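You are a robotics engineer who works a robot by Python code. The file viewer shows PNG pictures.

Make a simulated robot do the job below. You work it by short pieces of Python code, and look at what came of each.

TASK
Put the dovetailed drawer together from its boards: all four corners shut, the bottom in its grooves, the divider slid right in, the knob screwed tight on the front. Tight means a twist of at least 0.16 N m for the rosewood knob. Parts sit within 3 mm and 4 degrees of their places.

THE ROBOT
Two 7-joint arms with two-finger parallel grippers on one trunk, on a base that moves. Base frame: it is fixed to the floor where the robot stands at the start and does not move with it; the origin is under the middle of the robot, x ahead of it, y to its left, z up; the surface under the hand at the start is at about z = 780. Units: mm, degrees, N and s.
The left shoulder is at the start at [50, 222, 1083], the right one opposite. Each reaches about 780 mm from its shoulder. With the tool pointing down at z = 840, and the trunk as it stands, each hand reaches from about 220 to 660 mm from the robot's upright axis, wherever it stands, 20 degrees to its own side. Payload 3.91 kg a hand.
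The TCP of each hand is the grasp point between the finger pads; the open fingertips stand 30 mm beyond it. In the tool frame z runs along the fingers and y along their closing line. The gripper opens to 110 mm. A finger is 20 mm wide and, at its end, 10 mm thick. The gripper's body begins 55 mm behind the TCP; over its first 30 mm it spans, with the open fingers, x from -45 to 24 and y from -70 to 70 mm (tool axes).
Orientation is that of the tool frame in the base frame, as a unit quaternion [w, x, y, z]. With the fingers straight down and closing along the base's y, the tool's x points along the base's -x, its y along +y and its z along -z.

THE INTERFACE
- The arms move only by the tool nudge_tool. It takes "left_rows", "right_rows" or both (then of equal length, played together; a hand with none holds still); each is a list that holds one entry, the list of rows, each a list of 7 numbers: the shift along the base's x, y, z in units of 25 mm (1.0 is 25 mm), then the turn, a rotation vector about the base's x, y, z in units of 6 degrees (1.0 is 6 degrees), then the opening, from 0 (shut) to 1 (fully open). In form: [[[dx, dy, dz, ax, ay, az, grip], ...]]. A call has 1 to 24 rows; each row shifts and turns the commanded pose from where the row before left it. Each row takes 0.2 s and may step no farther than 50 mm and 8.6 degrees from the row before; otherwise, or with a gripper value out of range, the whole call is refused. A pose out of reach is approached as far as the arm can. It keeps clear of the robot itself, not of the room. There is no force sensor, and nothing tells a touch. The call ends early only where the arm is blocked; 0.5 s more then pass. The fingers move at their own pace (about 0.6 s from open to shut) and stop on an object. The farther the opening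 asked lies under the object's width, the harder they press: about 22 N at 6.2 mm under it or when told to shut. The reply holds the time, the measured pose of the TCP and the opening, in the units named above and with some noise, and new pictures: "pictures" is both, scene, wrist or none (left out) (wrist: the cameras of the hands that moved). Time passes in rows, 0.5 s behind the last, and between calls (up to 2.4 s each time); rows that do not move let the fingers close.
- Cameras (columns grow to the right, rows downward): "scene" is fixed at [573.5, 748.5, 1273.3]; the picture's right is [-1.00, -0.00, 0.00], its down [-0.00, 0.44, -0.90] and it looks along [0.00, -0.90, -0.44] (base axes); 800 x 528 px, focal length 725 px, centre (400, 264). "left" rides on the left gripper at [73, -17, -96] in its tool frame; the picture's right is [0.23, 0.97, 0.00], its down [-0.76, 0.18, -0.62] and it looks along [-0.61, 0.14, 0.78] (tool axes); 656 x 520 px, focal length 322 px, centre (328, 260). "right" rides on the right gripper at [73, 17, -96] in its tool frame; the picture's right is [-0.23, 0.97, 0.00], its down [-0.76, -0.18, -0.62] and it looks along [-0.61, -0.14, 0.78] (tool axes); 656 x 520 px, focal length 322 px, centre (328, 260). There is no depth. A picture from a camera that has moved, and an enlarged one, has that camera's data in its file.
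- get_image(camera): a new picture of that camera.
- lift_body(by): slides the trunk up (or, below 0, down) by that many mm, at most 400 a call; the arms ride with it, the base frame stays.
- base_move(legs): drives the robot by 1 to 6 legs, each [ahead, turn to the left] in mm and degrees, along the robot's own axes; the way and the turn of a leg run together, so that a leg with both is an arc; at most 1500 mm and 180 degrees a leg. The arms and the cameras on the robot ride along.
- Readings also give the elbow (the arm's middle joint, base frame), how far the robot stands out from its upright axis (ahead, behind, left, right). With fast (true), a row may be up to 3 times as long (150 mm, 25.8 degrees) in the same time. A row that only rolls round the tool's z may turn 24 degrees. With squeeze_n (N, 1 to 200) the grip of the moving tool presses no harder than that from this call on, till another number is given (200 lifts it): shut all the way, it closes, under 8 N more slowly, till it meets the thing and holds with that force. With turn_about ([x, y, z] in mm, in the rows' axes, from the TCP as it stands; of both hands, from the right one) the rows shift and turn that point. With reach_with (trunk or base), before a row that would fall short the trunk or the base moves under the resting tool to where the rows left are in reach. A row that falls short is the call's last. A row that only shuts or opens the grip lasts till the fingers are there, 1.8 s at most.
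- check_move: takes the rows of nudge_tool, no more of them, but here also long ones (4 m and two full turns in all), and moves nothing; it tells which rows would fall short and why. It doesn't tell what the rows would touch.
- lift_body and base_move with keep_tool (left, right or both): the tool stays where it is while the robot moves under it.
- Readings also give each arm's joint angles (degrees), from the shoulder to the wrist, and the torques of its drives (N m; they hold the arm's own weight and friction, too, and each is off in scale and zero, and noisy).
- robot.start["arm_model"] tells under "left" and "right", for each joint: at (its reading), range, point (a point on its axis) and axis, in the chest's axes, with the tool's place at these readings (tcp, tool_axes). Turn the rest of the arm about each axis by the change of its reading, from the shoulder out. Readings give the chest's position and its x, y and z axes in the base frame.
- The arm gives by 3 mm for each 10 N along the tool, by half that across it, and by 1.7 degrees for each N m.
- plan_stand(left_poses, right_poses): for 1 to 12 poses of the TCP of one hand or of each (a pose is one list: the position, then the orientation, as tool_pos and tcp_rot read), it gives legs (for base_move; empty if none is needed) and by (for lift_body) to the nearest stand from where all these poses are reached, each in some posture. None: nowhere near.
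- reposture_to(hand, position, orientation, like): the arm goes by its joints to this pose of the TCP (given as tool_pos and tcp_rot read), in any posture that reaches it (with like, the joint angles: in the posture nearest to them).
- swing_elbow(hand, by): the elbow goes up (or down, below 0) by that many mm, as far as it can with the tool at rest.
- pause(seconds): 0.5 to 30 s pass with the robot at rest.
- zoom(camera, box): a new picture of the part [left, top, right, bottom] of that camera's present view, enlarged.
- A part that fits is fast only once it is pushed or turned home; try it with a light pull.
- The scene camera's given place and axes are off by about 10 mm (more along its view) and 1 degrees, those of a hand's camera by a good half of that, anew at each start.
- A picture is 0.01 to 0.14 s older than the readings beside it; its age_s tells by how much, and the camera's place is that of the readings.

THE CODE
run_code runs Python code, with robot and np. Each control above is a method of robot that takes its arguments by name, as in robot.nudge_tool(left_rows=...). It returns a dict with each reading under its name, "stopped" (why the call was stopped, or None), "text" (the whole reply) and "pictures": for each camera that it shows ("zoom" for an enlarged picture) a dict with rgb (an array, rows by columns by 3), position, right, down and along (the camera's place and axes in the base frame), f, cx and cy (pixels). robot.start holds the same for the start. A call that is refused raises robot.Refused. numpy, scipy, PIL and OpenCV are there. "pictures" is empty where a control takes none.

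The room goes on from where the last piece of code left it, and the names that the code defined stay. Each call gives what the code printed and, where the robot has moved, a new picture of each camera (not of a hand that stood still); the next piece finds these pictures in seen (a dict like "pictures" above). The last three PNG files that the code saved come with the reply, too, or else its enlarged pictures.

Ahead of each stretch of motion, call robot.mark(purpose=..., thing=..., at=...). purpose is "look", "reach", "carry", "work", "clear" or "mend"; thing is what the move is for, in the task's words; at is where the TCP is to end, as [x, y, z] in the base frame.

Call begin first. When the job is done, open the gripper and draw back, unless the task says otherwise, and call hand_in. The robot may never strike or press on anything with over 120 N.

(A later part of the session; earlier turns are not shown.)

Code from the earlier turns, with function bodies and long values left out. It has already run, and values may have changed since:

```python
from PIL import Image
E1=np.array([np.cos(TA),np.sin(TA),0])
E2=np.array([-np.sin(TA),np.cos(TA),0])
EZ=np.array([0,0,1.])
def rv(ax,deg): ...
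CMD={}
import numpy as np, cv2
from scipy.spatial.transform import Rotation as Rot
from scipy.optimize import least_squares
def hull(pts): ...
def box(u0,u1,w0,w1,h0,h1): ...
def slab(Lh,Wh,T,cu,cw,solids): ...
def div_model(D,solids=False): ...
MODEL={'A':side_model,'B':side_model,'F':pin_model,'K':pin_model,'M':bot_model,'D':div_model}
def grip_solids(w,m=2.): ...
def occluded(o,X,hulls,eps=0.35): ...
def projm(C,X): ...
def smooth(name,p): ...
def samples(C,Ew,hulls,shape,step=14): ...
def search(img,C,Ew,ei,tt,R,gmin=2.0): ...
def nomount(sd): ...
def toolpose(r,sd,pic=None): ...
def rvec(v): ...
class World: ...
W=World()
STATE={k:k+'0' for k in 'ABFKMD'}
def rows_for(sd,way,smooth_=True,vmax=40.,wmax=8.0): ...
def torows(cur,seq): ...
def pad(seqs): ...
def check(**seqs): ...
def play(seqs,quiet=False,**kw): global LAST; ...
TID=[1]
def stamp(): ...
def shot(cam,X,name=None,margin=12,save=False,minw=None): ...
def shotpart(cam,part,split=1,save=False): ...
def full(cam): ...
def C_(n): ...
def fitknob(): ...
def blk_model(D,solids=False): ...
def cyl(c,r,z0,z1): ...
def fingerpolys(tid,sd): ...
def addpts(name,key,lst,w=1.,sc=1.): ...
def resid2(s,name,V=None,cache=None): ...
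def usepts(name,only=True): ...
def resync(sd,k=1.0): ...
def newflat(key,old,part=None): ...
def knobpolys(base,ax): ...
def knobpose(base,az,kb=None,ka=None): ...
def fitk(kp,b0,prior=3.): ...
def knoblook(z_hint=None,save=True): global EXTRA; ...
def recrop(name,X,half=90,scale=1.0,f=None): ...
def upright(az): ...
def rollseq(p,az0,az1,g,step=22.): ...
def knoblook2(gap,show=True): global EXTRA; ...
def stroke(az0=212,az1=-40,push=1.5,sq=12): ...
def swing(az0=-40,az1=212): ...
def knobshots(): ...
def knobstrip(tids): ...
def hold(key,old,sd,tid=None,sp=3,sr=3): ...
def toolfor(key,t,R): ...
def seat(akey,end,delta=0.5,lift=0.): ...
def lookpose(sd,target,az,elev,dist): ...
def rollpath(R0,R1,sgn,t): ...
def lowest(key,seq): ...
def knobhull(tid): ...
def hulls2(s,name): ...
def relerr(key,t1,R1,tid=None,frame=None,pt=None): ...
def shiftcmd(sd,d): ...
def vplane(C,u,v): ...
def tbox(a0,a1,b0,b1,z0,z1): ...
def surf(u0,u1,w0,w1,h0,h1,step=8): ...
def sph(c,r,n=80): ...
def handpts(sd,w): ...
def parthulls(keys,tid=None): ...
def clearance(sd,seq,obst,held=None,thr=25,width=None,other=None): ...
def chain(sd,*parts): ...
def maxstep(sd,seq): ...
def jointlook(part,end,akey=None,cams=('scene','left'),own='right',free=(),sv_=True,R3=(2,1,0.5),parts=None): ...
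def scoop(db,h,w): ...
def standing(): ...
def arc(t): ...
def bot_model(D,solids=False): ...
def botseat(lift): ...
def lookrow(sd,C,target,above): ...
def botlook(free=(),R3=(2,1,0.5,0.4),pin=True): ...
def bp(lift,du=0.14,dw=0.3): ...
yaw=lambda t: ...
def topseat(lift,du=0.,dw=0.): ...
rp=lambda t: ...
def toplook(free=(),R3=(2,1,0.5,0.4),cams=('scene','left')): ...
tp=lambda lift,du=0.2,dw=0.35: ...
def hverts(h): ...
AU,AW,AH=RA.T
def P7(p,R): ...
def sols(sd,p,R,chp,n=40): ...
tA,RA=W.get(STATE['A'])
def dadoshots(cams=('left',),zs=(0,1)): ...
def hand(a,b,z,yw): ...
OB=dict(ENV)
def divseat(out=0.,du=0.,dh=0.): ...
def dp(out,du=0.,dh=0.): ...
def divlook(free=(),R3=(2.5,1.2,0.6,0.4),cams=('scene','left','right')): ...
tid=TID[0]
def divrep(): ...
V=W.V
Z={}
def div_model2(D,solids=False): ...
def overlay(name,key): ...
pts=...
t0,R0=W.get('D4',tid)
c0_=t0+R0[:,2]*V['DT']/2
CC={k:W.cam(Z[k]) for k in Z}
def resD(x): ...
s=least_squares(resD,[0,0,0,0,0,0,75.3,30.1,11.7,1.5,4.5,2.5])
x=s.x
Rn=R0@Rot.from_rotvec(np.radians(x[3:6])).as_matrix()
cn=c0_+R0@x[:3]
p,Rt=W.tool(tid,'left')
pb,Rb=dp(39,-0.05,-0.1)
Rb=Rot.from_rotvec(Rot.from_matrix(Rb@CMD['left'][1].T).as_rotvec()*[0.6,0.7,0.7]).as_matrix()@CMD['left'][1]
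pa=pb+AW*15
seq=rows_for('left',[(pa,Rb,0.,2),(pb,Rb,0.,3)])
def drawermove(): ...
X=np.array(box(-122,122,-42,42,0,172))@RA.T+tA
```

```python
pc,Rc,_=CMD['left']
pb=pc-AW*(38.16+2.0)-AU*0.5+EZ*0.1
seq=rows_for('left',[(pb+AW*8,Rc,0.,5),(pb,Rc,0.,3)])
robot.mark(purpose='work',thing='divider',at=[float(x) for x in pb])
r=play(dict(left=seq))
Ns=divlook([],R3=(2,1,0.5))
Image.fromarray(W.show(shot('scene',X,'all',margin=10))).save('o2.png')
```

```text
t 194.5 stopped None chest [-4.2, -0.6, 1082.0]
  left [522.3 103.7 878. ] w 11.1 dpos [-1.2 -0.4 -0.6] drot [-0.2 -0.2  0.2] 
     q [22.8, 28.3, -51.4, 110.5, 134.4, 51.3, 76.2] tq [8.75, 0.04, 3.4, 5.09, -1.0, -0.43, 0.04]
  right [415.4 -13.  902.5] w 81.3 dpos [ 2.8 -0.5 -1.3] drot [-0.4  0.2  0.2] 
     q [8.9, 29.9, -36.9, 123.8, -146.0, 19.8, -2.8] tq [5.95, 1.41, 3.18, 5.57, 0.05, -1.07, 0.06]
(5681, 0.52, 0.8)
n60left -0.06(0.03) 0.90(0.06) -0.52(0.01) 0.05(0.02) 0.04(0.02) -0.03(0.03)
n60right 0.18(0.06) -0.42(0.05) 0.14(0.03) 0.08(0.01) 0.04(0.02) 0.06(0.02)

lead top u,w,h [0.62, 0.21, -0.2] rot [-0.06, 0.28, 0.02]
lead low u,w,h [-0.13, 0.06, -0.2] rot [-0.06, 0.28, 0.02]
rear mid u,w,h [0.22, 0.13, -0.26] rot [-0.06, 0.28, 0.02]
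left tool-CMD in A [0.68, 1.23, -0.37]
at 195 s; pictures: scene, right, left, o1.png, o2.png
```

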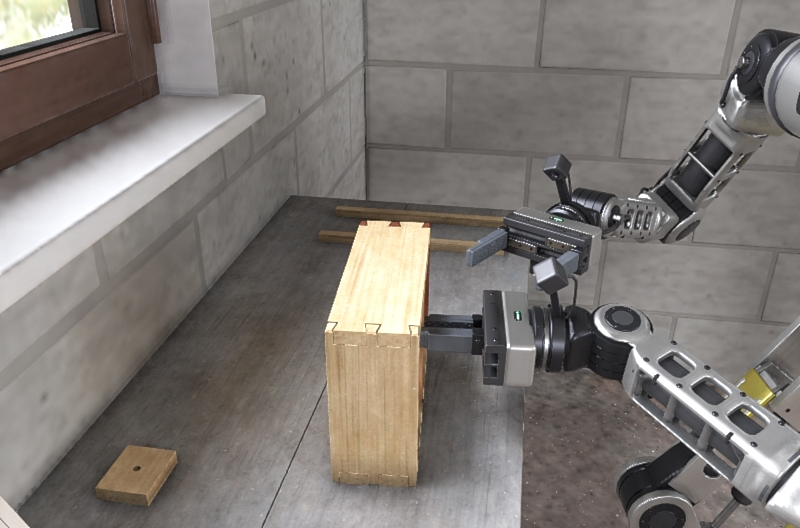

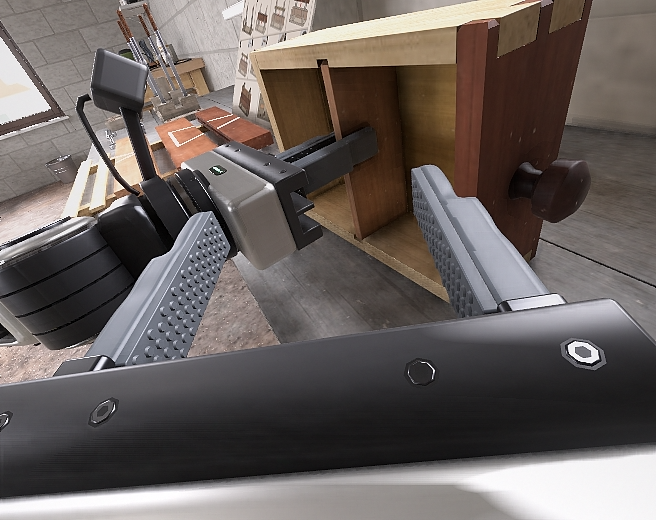

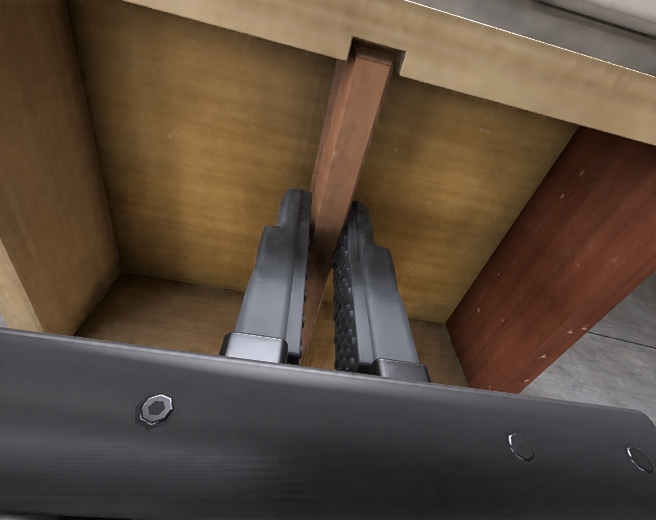

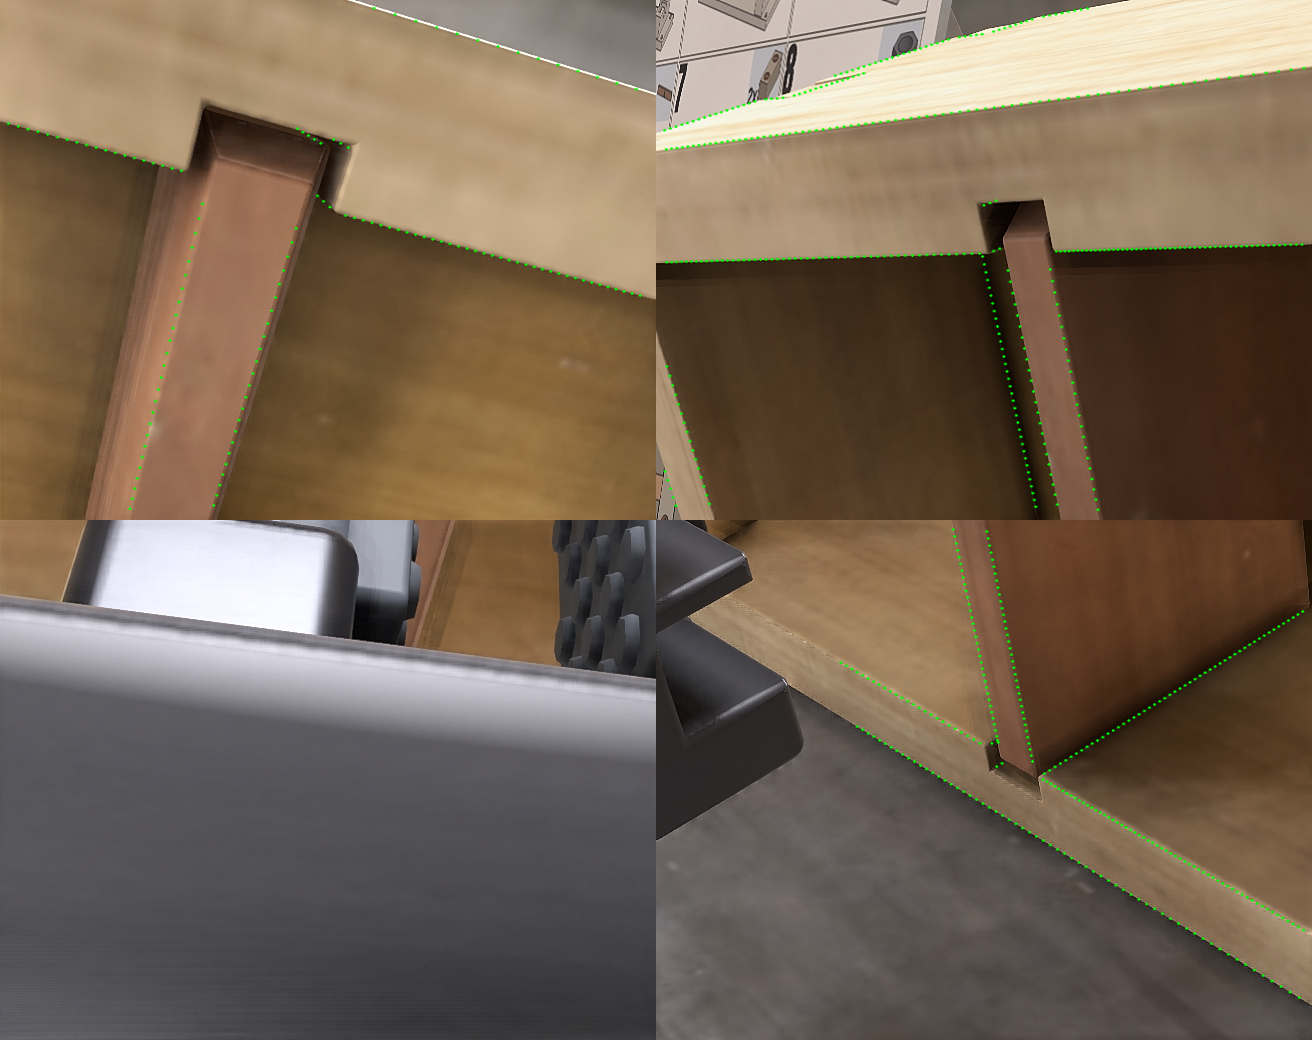

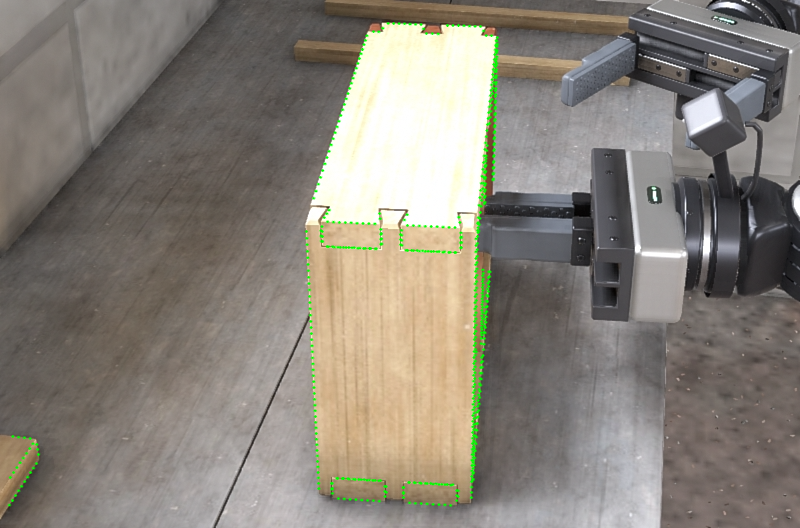

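```python
lc,Lc,_=CMD['left'];rc,Rc,_=CMD['right']
l1=lc+AW*0.8
pLe=lc+AW*120+EZ*15;RLe=rv(EZ,-6)@Lc
sL=chain('left',[(l1,Lc,16.),(l1,Lc,34.)],('w',[(lc+AW*45,Lc,45.,3),(pLe,RLe,80.,4)]))
pRe=rc-E1*30-E2*35+EZ*20
sR=chain('right',[(rc,Rc,82.)]*3,('w',[(pRe,Rc,82.,6)]))
sR=sR+[sR[-1]]*(len(sL)-len(sR));sL=sL+[sL[-1]]*(len(sR)-len(sL))
ck=check(left=sL,right=sR)['text'];print(maxstep('left',sL),ck[:300])
clearance('right',sR,OB,other=sL,thr=60)
tidI=TID[0];W.free('D6',*W.get('D5',tidI),None,2,2)
if 'every row is in reach' in ck and 'short' not in ck:
    robot.mark(purpose='clear',thing='divider',at=[float(x) for x in pLe])
    r=play(dict(left=sL,right=sR));STATE['D']='D6'
```

```text
11 rows: every row is in reach
(11, np.float64(19.1), np.float64(1.5)) every row is in reach
right {('fing', 'B8'): (52.0, 1), ('fing', 'F14'): (45.9, 3), ('fing', 'o_body'): (10.5, 3), ('fing', 'o_wrist'): (34.6, 2), ('fing', 'o_fing'): (28.7, 6)}
t 197.5 stopped None chest [-2.9, -0.3, 1081.9]
  left [402.5 113.4 893.8] w 80.1 dpos [-1.5 -1.2  0.2] drot [-0.1 -0.2  0.3] 
     q [8.2, 41.3, -53.7, 134.5, 128.6, 55.9, 75.8] tq [5.0, 2.11, 2.62, 6.01, -1.23, -0.37, -0.01]
  right [378.6 -40.8 922.5] w 81.3 dpos [ 1.8  0.8 -1.3] drot [-0.3  0.1  0.1] 
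     q [1.5, 35.7, -31.2, 134.1, -145.5, 21.6, -1.0] tq [4.15, 2.51, 3.19, 5.48, 0.03, -1.02, 0.06]
at 198 s; pictures: scene, right, left
```

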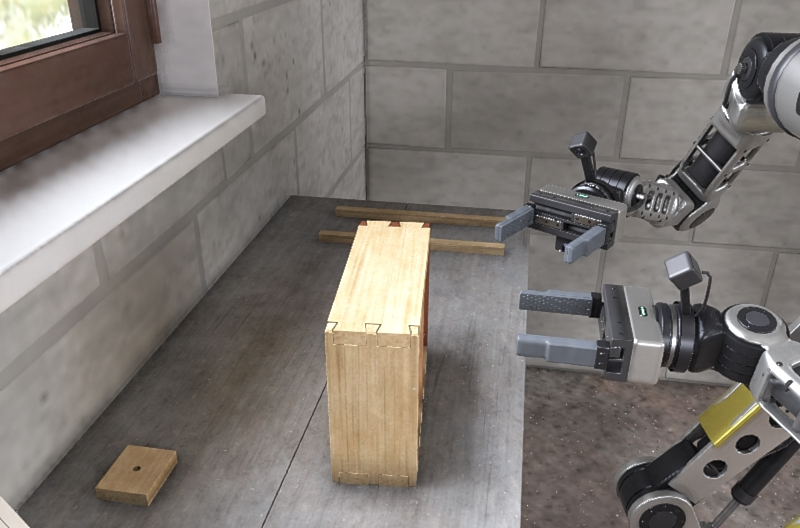

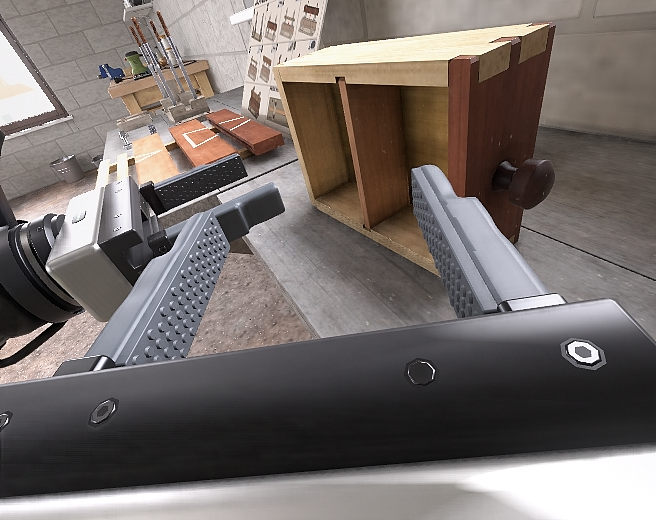

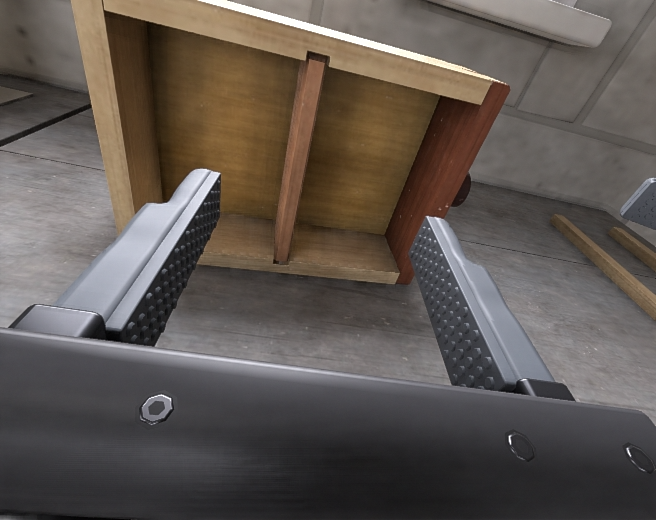

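```python
tidp=TID[0];tid=stamp()
keys=[]
for k in 'ABFKMD':
    key=k+'fin';W.free(key,*W.get(STATE[k],tidp),None,1.5,1.0);STATE[k]=key;keys.append(key)
tid=stamp()
Ns=[]
for c_ in ('scene','left','right'):
    for k in 'ABFKDM':Ns+=shotpart(c_,k,2)
Ns=[n for n in Ns if n]
for Rmm in (2,1.2,0.7,0.5):
    W.measure(Ns,0,'ABFKDM',Rmm=Rmm);o=W.solve(Ns,[f'n{tid}left',f'n{tid}right']+keys,it=1)
print(o);W.rep(keys)
tA,RA=W.get(STATE['A']);V=W.V
tS,RS=topseat(0)
for e in (-1,1):
    a_=relerr(STATE['B'],tS,RS,frame=RA,pt=[-e*112,0,13.8]);print('B end',e,np.round(a_[0],2).tolist(),'rot',np.round(a_[1],2).tolist())
standing();divrep()
tM,RM=W.get(STATE['M']);XM=(np.vstack(MODEL['M'](V,True))@RM.T+tM-tA)@RA;print('bottom in A',XM.min(0),XM.max(0))
def raw(n):return W.cam(n)['rgb'][:520]
tF,RF=W.get(STATE['F'])
im1=[raw(shot('right',np.array(box(-40,40,-30,30,-36,2))@RF.T+tF,'kn',margin=6)),raw(shot('right',np.array(box(-122,-100,-42,42,140,172))@RA.T+tA,'c1',margin=6))]
im2=[raw(shot('left',np.array(box(-125,-85,20,42,-2,30))@RA.T+tA,'c2',margin=6)),raw(shot('left',np.array(box(-25,25,-25,42,-2,30))@RA.T+tA,'c3',margin=6))]
Image.fromarray(np.vstack([np.hstack(im1),np.hstack(im2)])).save('o1.png')
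im3=[raw(shot('scene',np.array(box(100,122,-42,42,-2,30))@RA.T+tA,'c4',margin=6)),raw(shot('scene',np.array(box(100,122,-42,42,140,172))@RA.T+tA,'c5',margin=6))]
Image.fromarray(np.hstack(im3)).save('o2.png')
Image.fromarray(np.hstack([W.show(full('left')),W.show(full('right'))])).save('o3.png')
```

```text
(8062, 0.25, 0.94)
Afin 0.23(0.13) 0.04(0.03) 0.22(0.10) 0.07(0.07) -0.03(0.03) 0.02(0.02)
Bfin -0.29(0.13) -0.41(0.02) -0.11(0.07) 0.08(0.03) -0.00(0.01) -0.01(0.01)
Ffin -0.44(0.11) -0.06(0.03) 0.05(0.14) 0.69(0.05) -0.26(0.04) 0.05(0.03)
Kfin 0.14(0.09) -0.19(0.02) -0.37(0.12) 0.09(0.05) 0.11(0.03) 0.04(0.02)
Mfin 0.00(1.50) 0.00(1.50) 0.00(1.50) 0.00(1.00) 0.00(1.00) 0.00(1.00)
Dfin 1.11(0.99) -0.01(0.03) -0.32(0.15) 0.45(0.15) -0.31(0.04) 0.00(0.03)

B end -1 [0.28, 0.25, -0.17] rot [-0.12, 0.07, -0.01]
B end 1 [0.28, 0.19, -0.44] rot [-0.12, 0.07, -0.01]
F foot [0.11, -0.0, 0.43] top [0.35, 0.5, 0.43] rot [-0.17, 0.08, -0.01]
K foot [0.2, 0.01, 0.25] top [0.37, 0.29, 0.25] rot [-0.09, 0.06, 0.17]
lead top u,w,h [0.48, 0.29, 0.73] rot [-0.12, -0.05, 0.46]
lead low u,w,h [0.62, -0.03, 0.73] rot [-0.12, -0.05, 0.46]
rear mid u,w,h [0.07, 0.13, 0.61] rot [-0.12, -0.05, 0.46]
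bottom in A [-111.7  -27.1    7.3] [110.  -21.1 159.2]
at 198 s; pictures: o1.png, o2.png, o3.png
```

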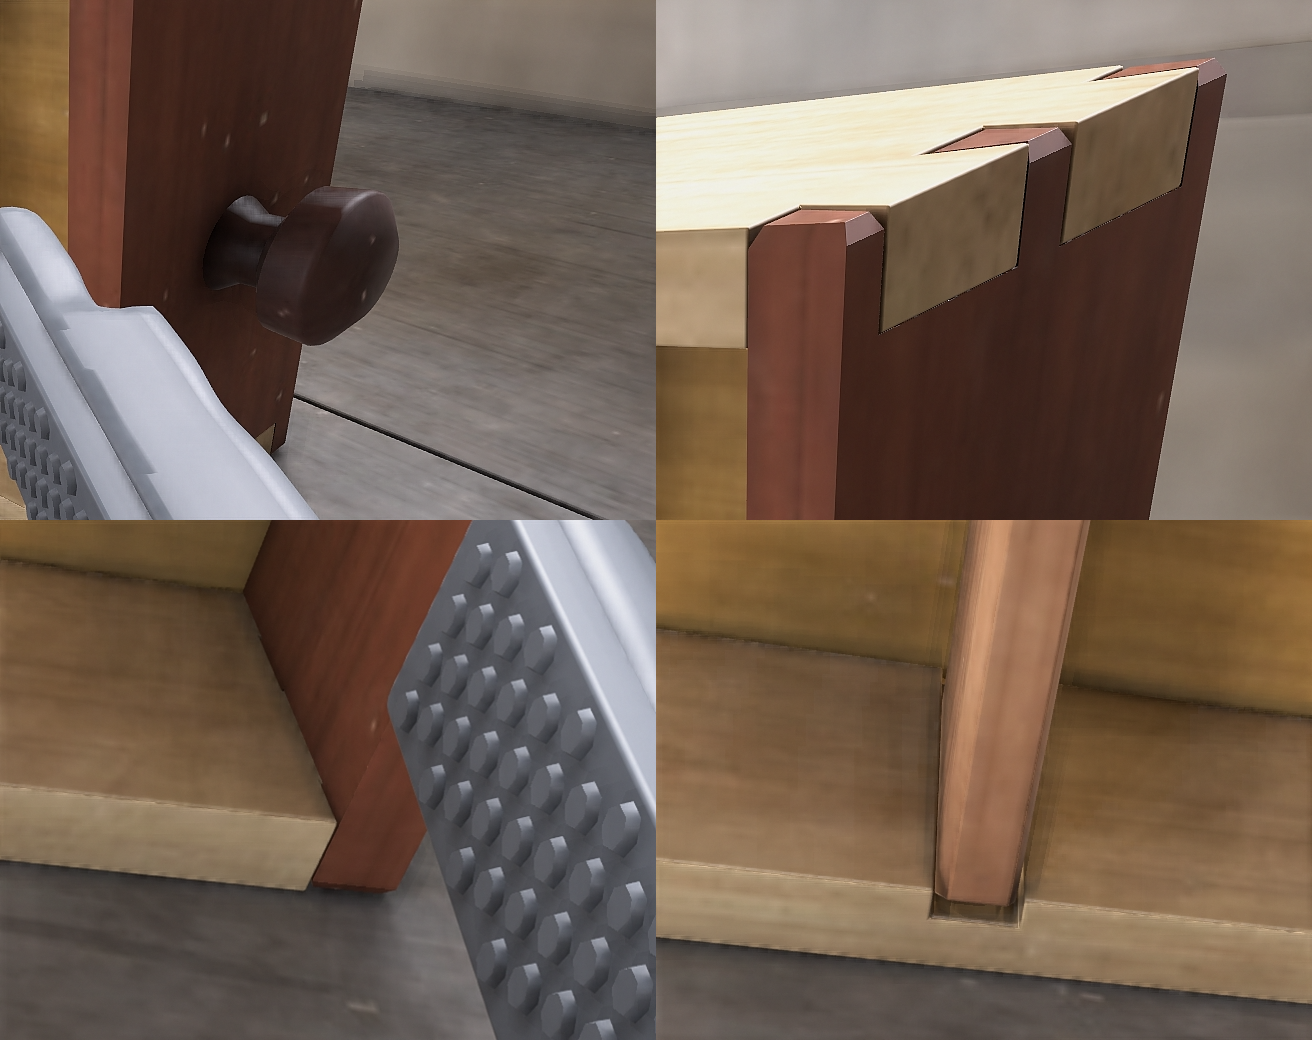

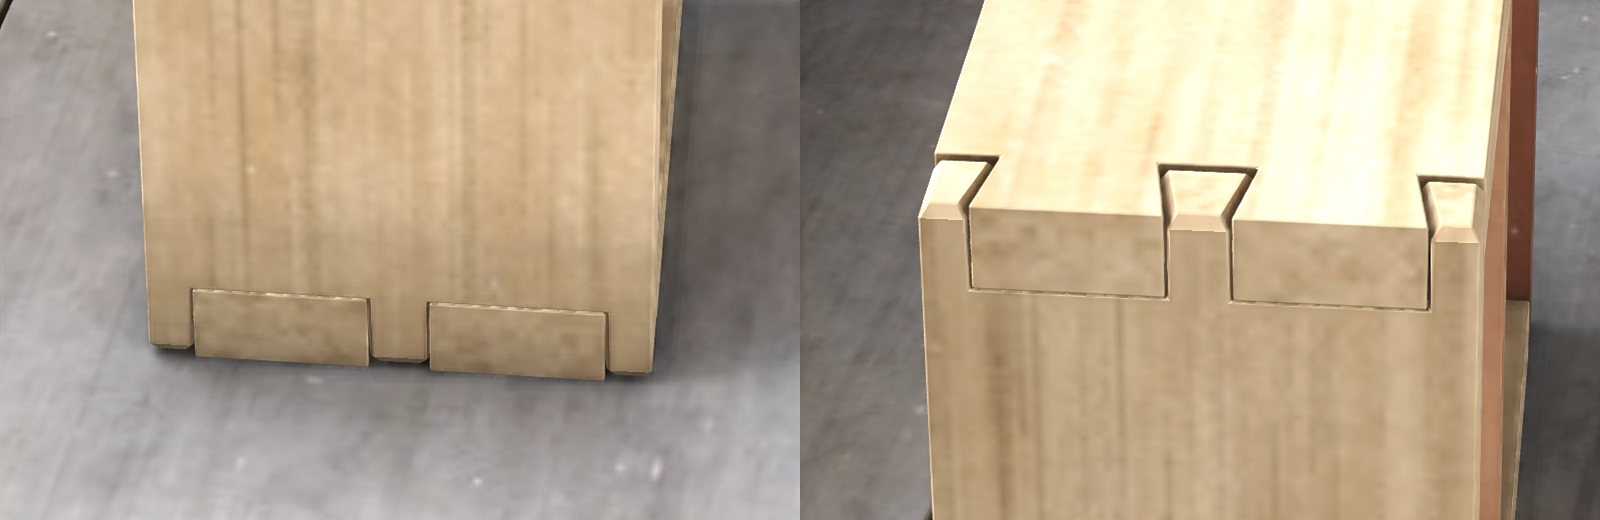

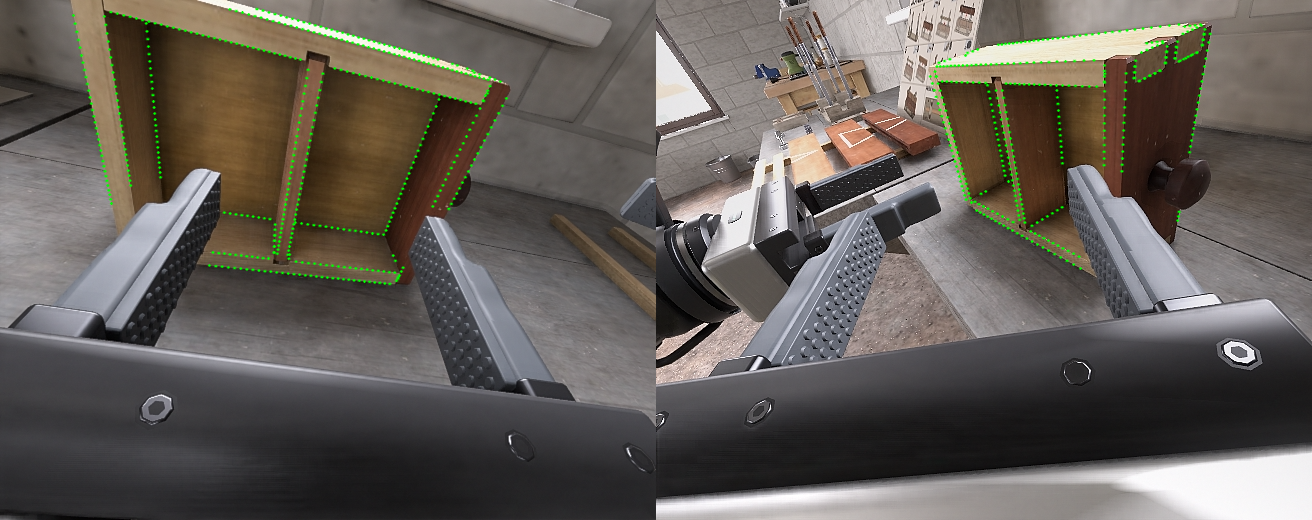

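Request:
hand_in()

```text
Handed in.
```

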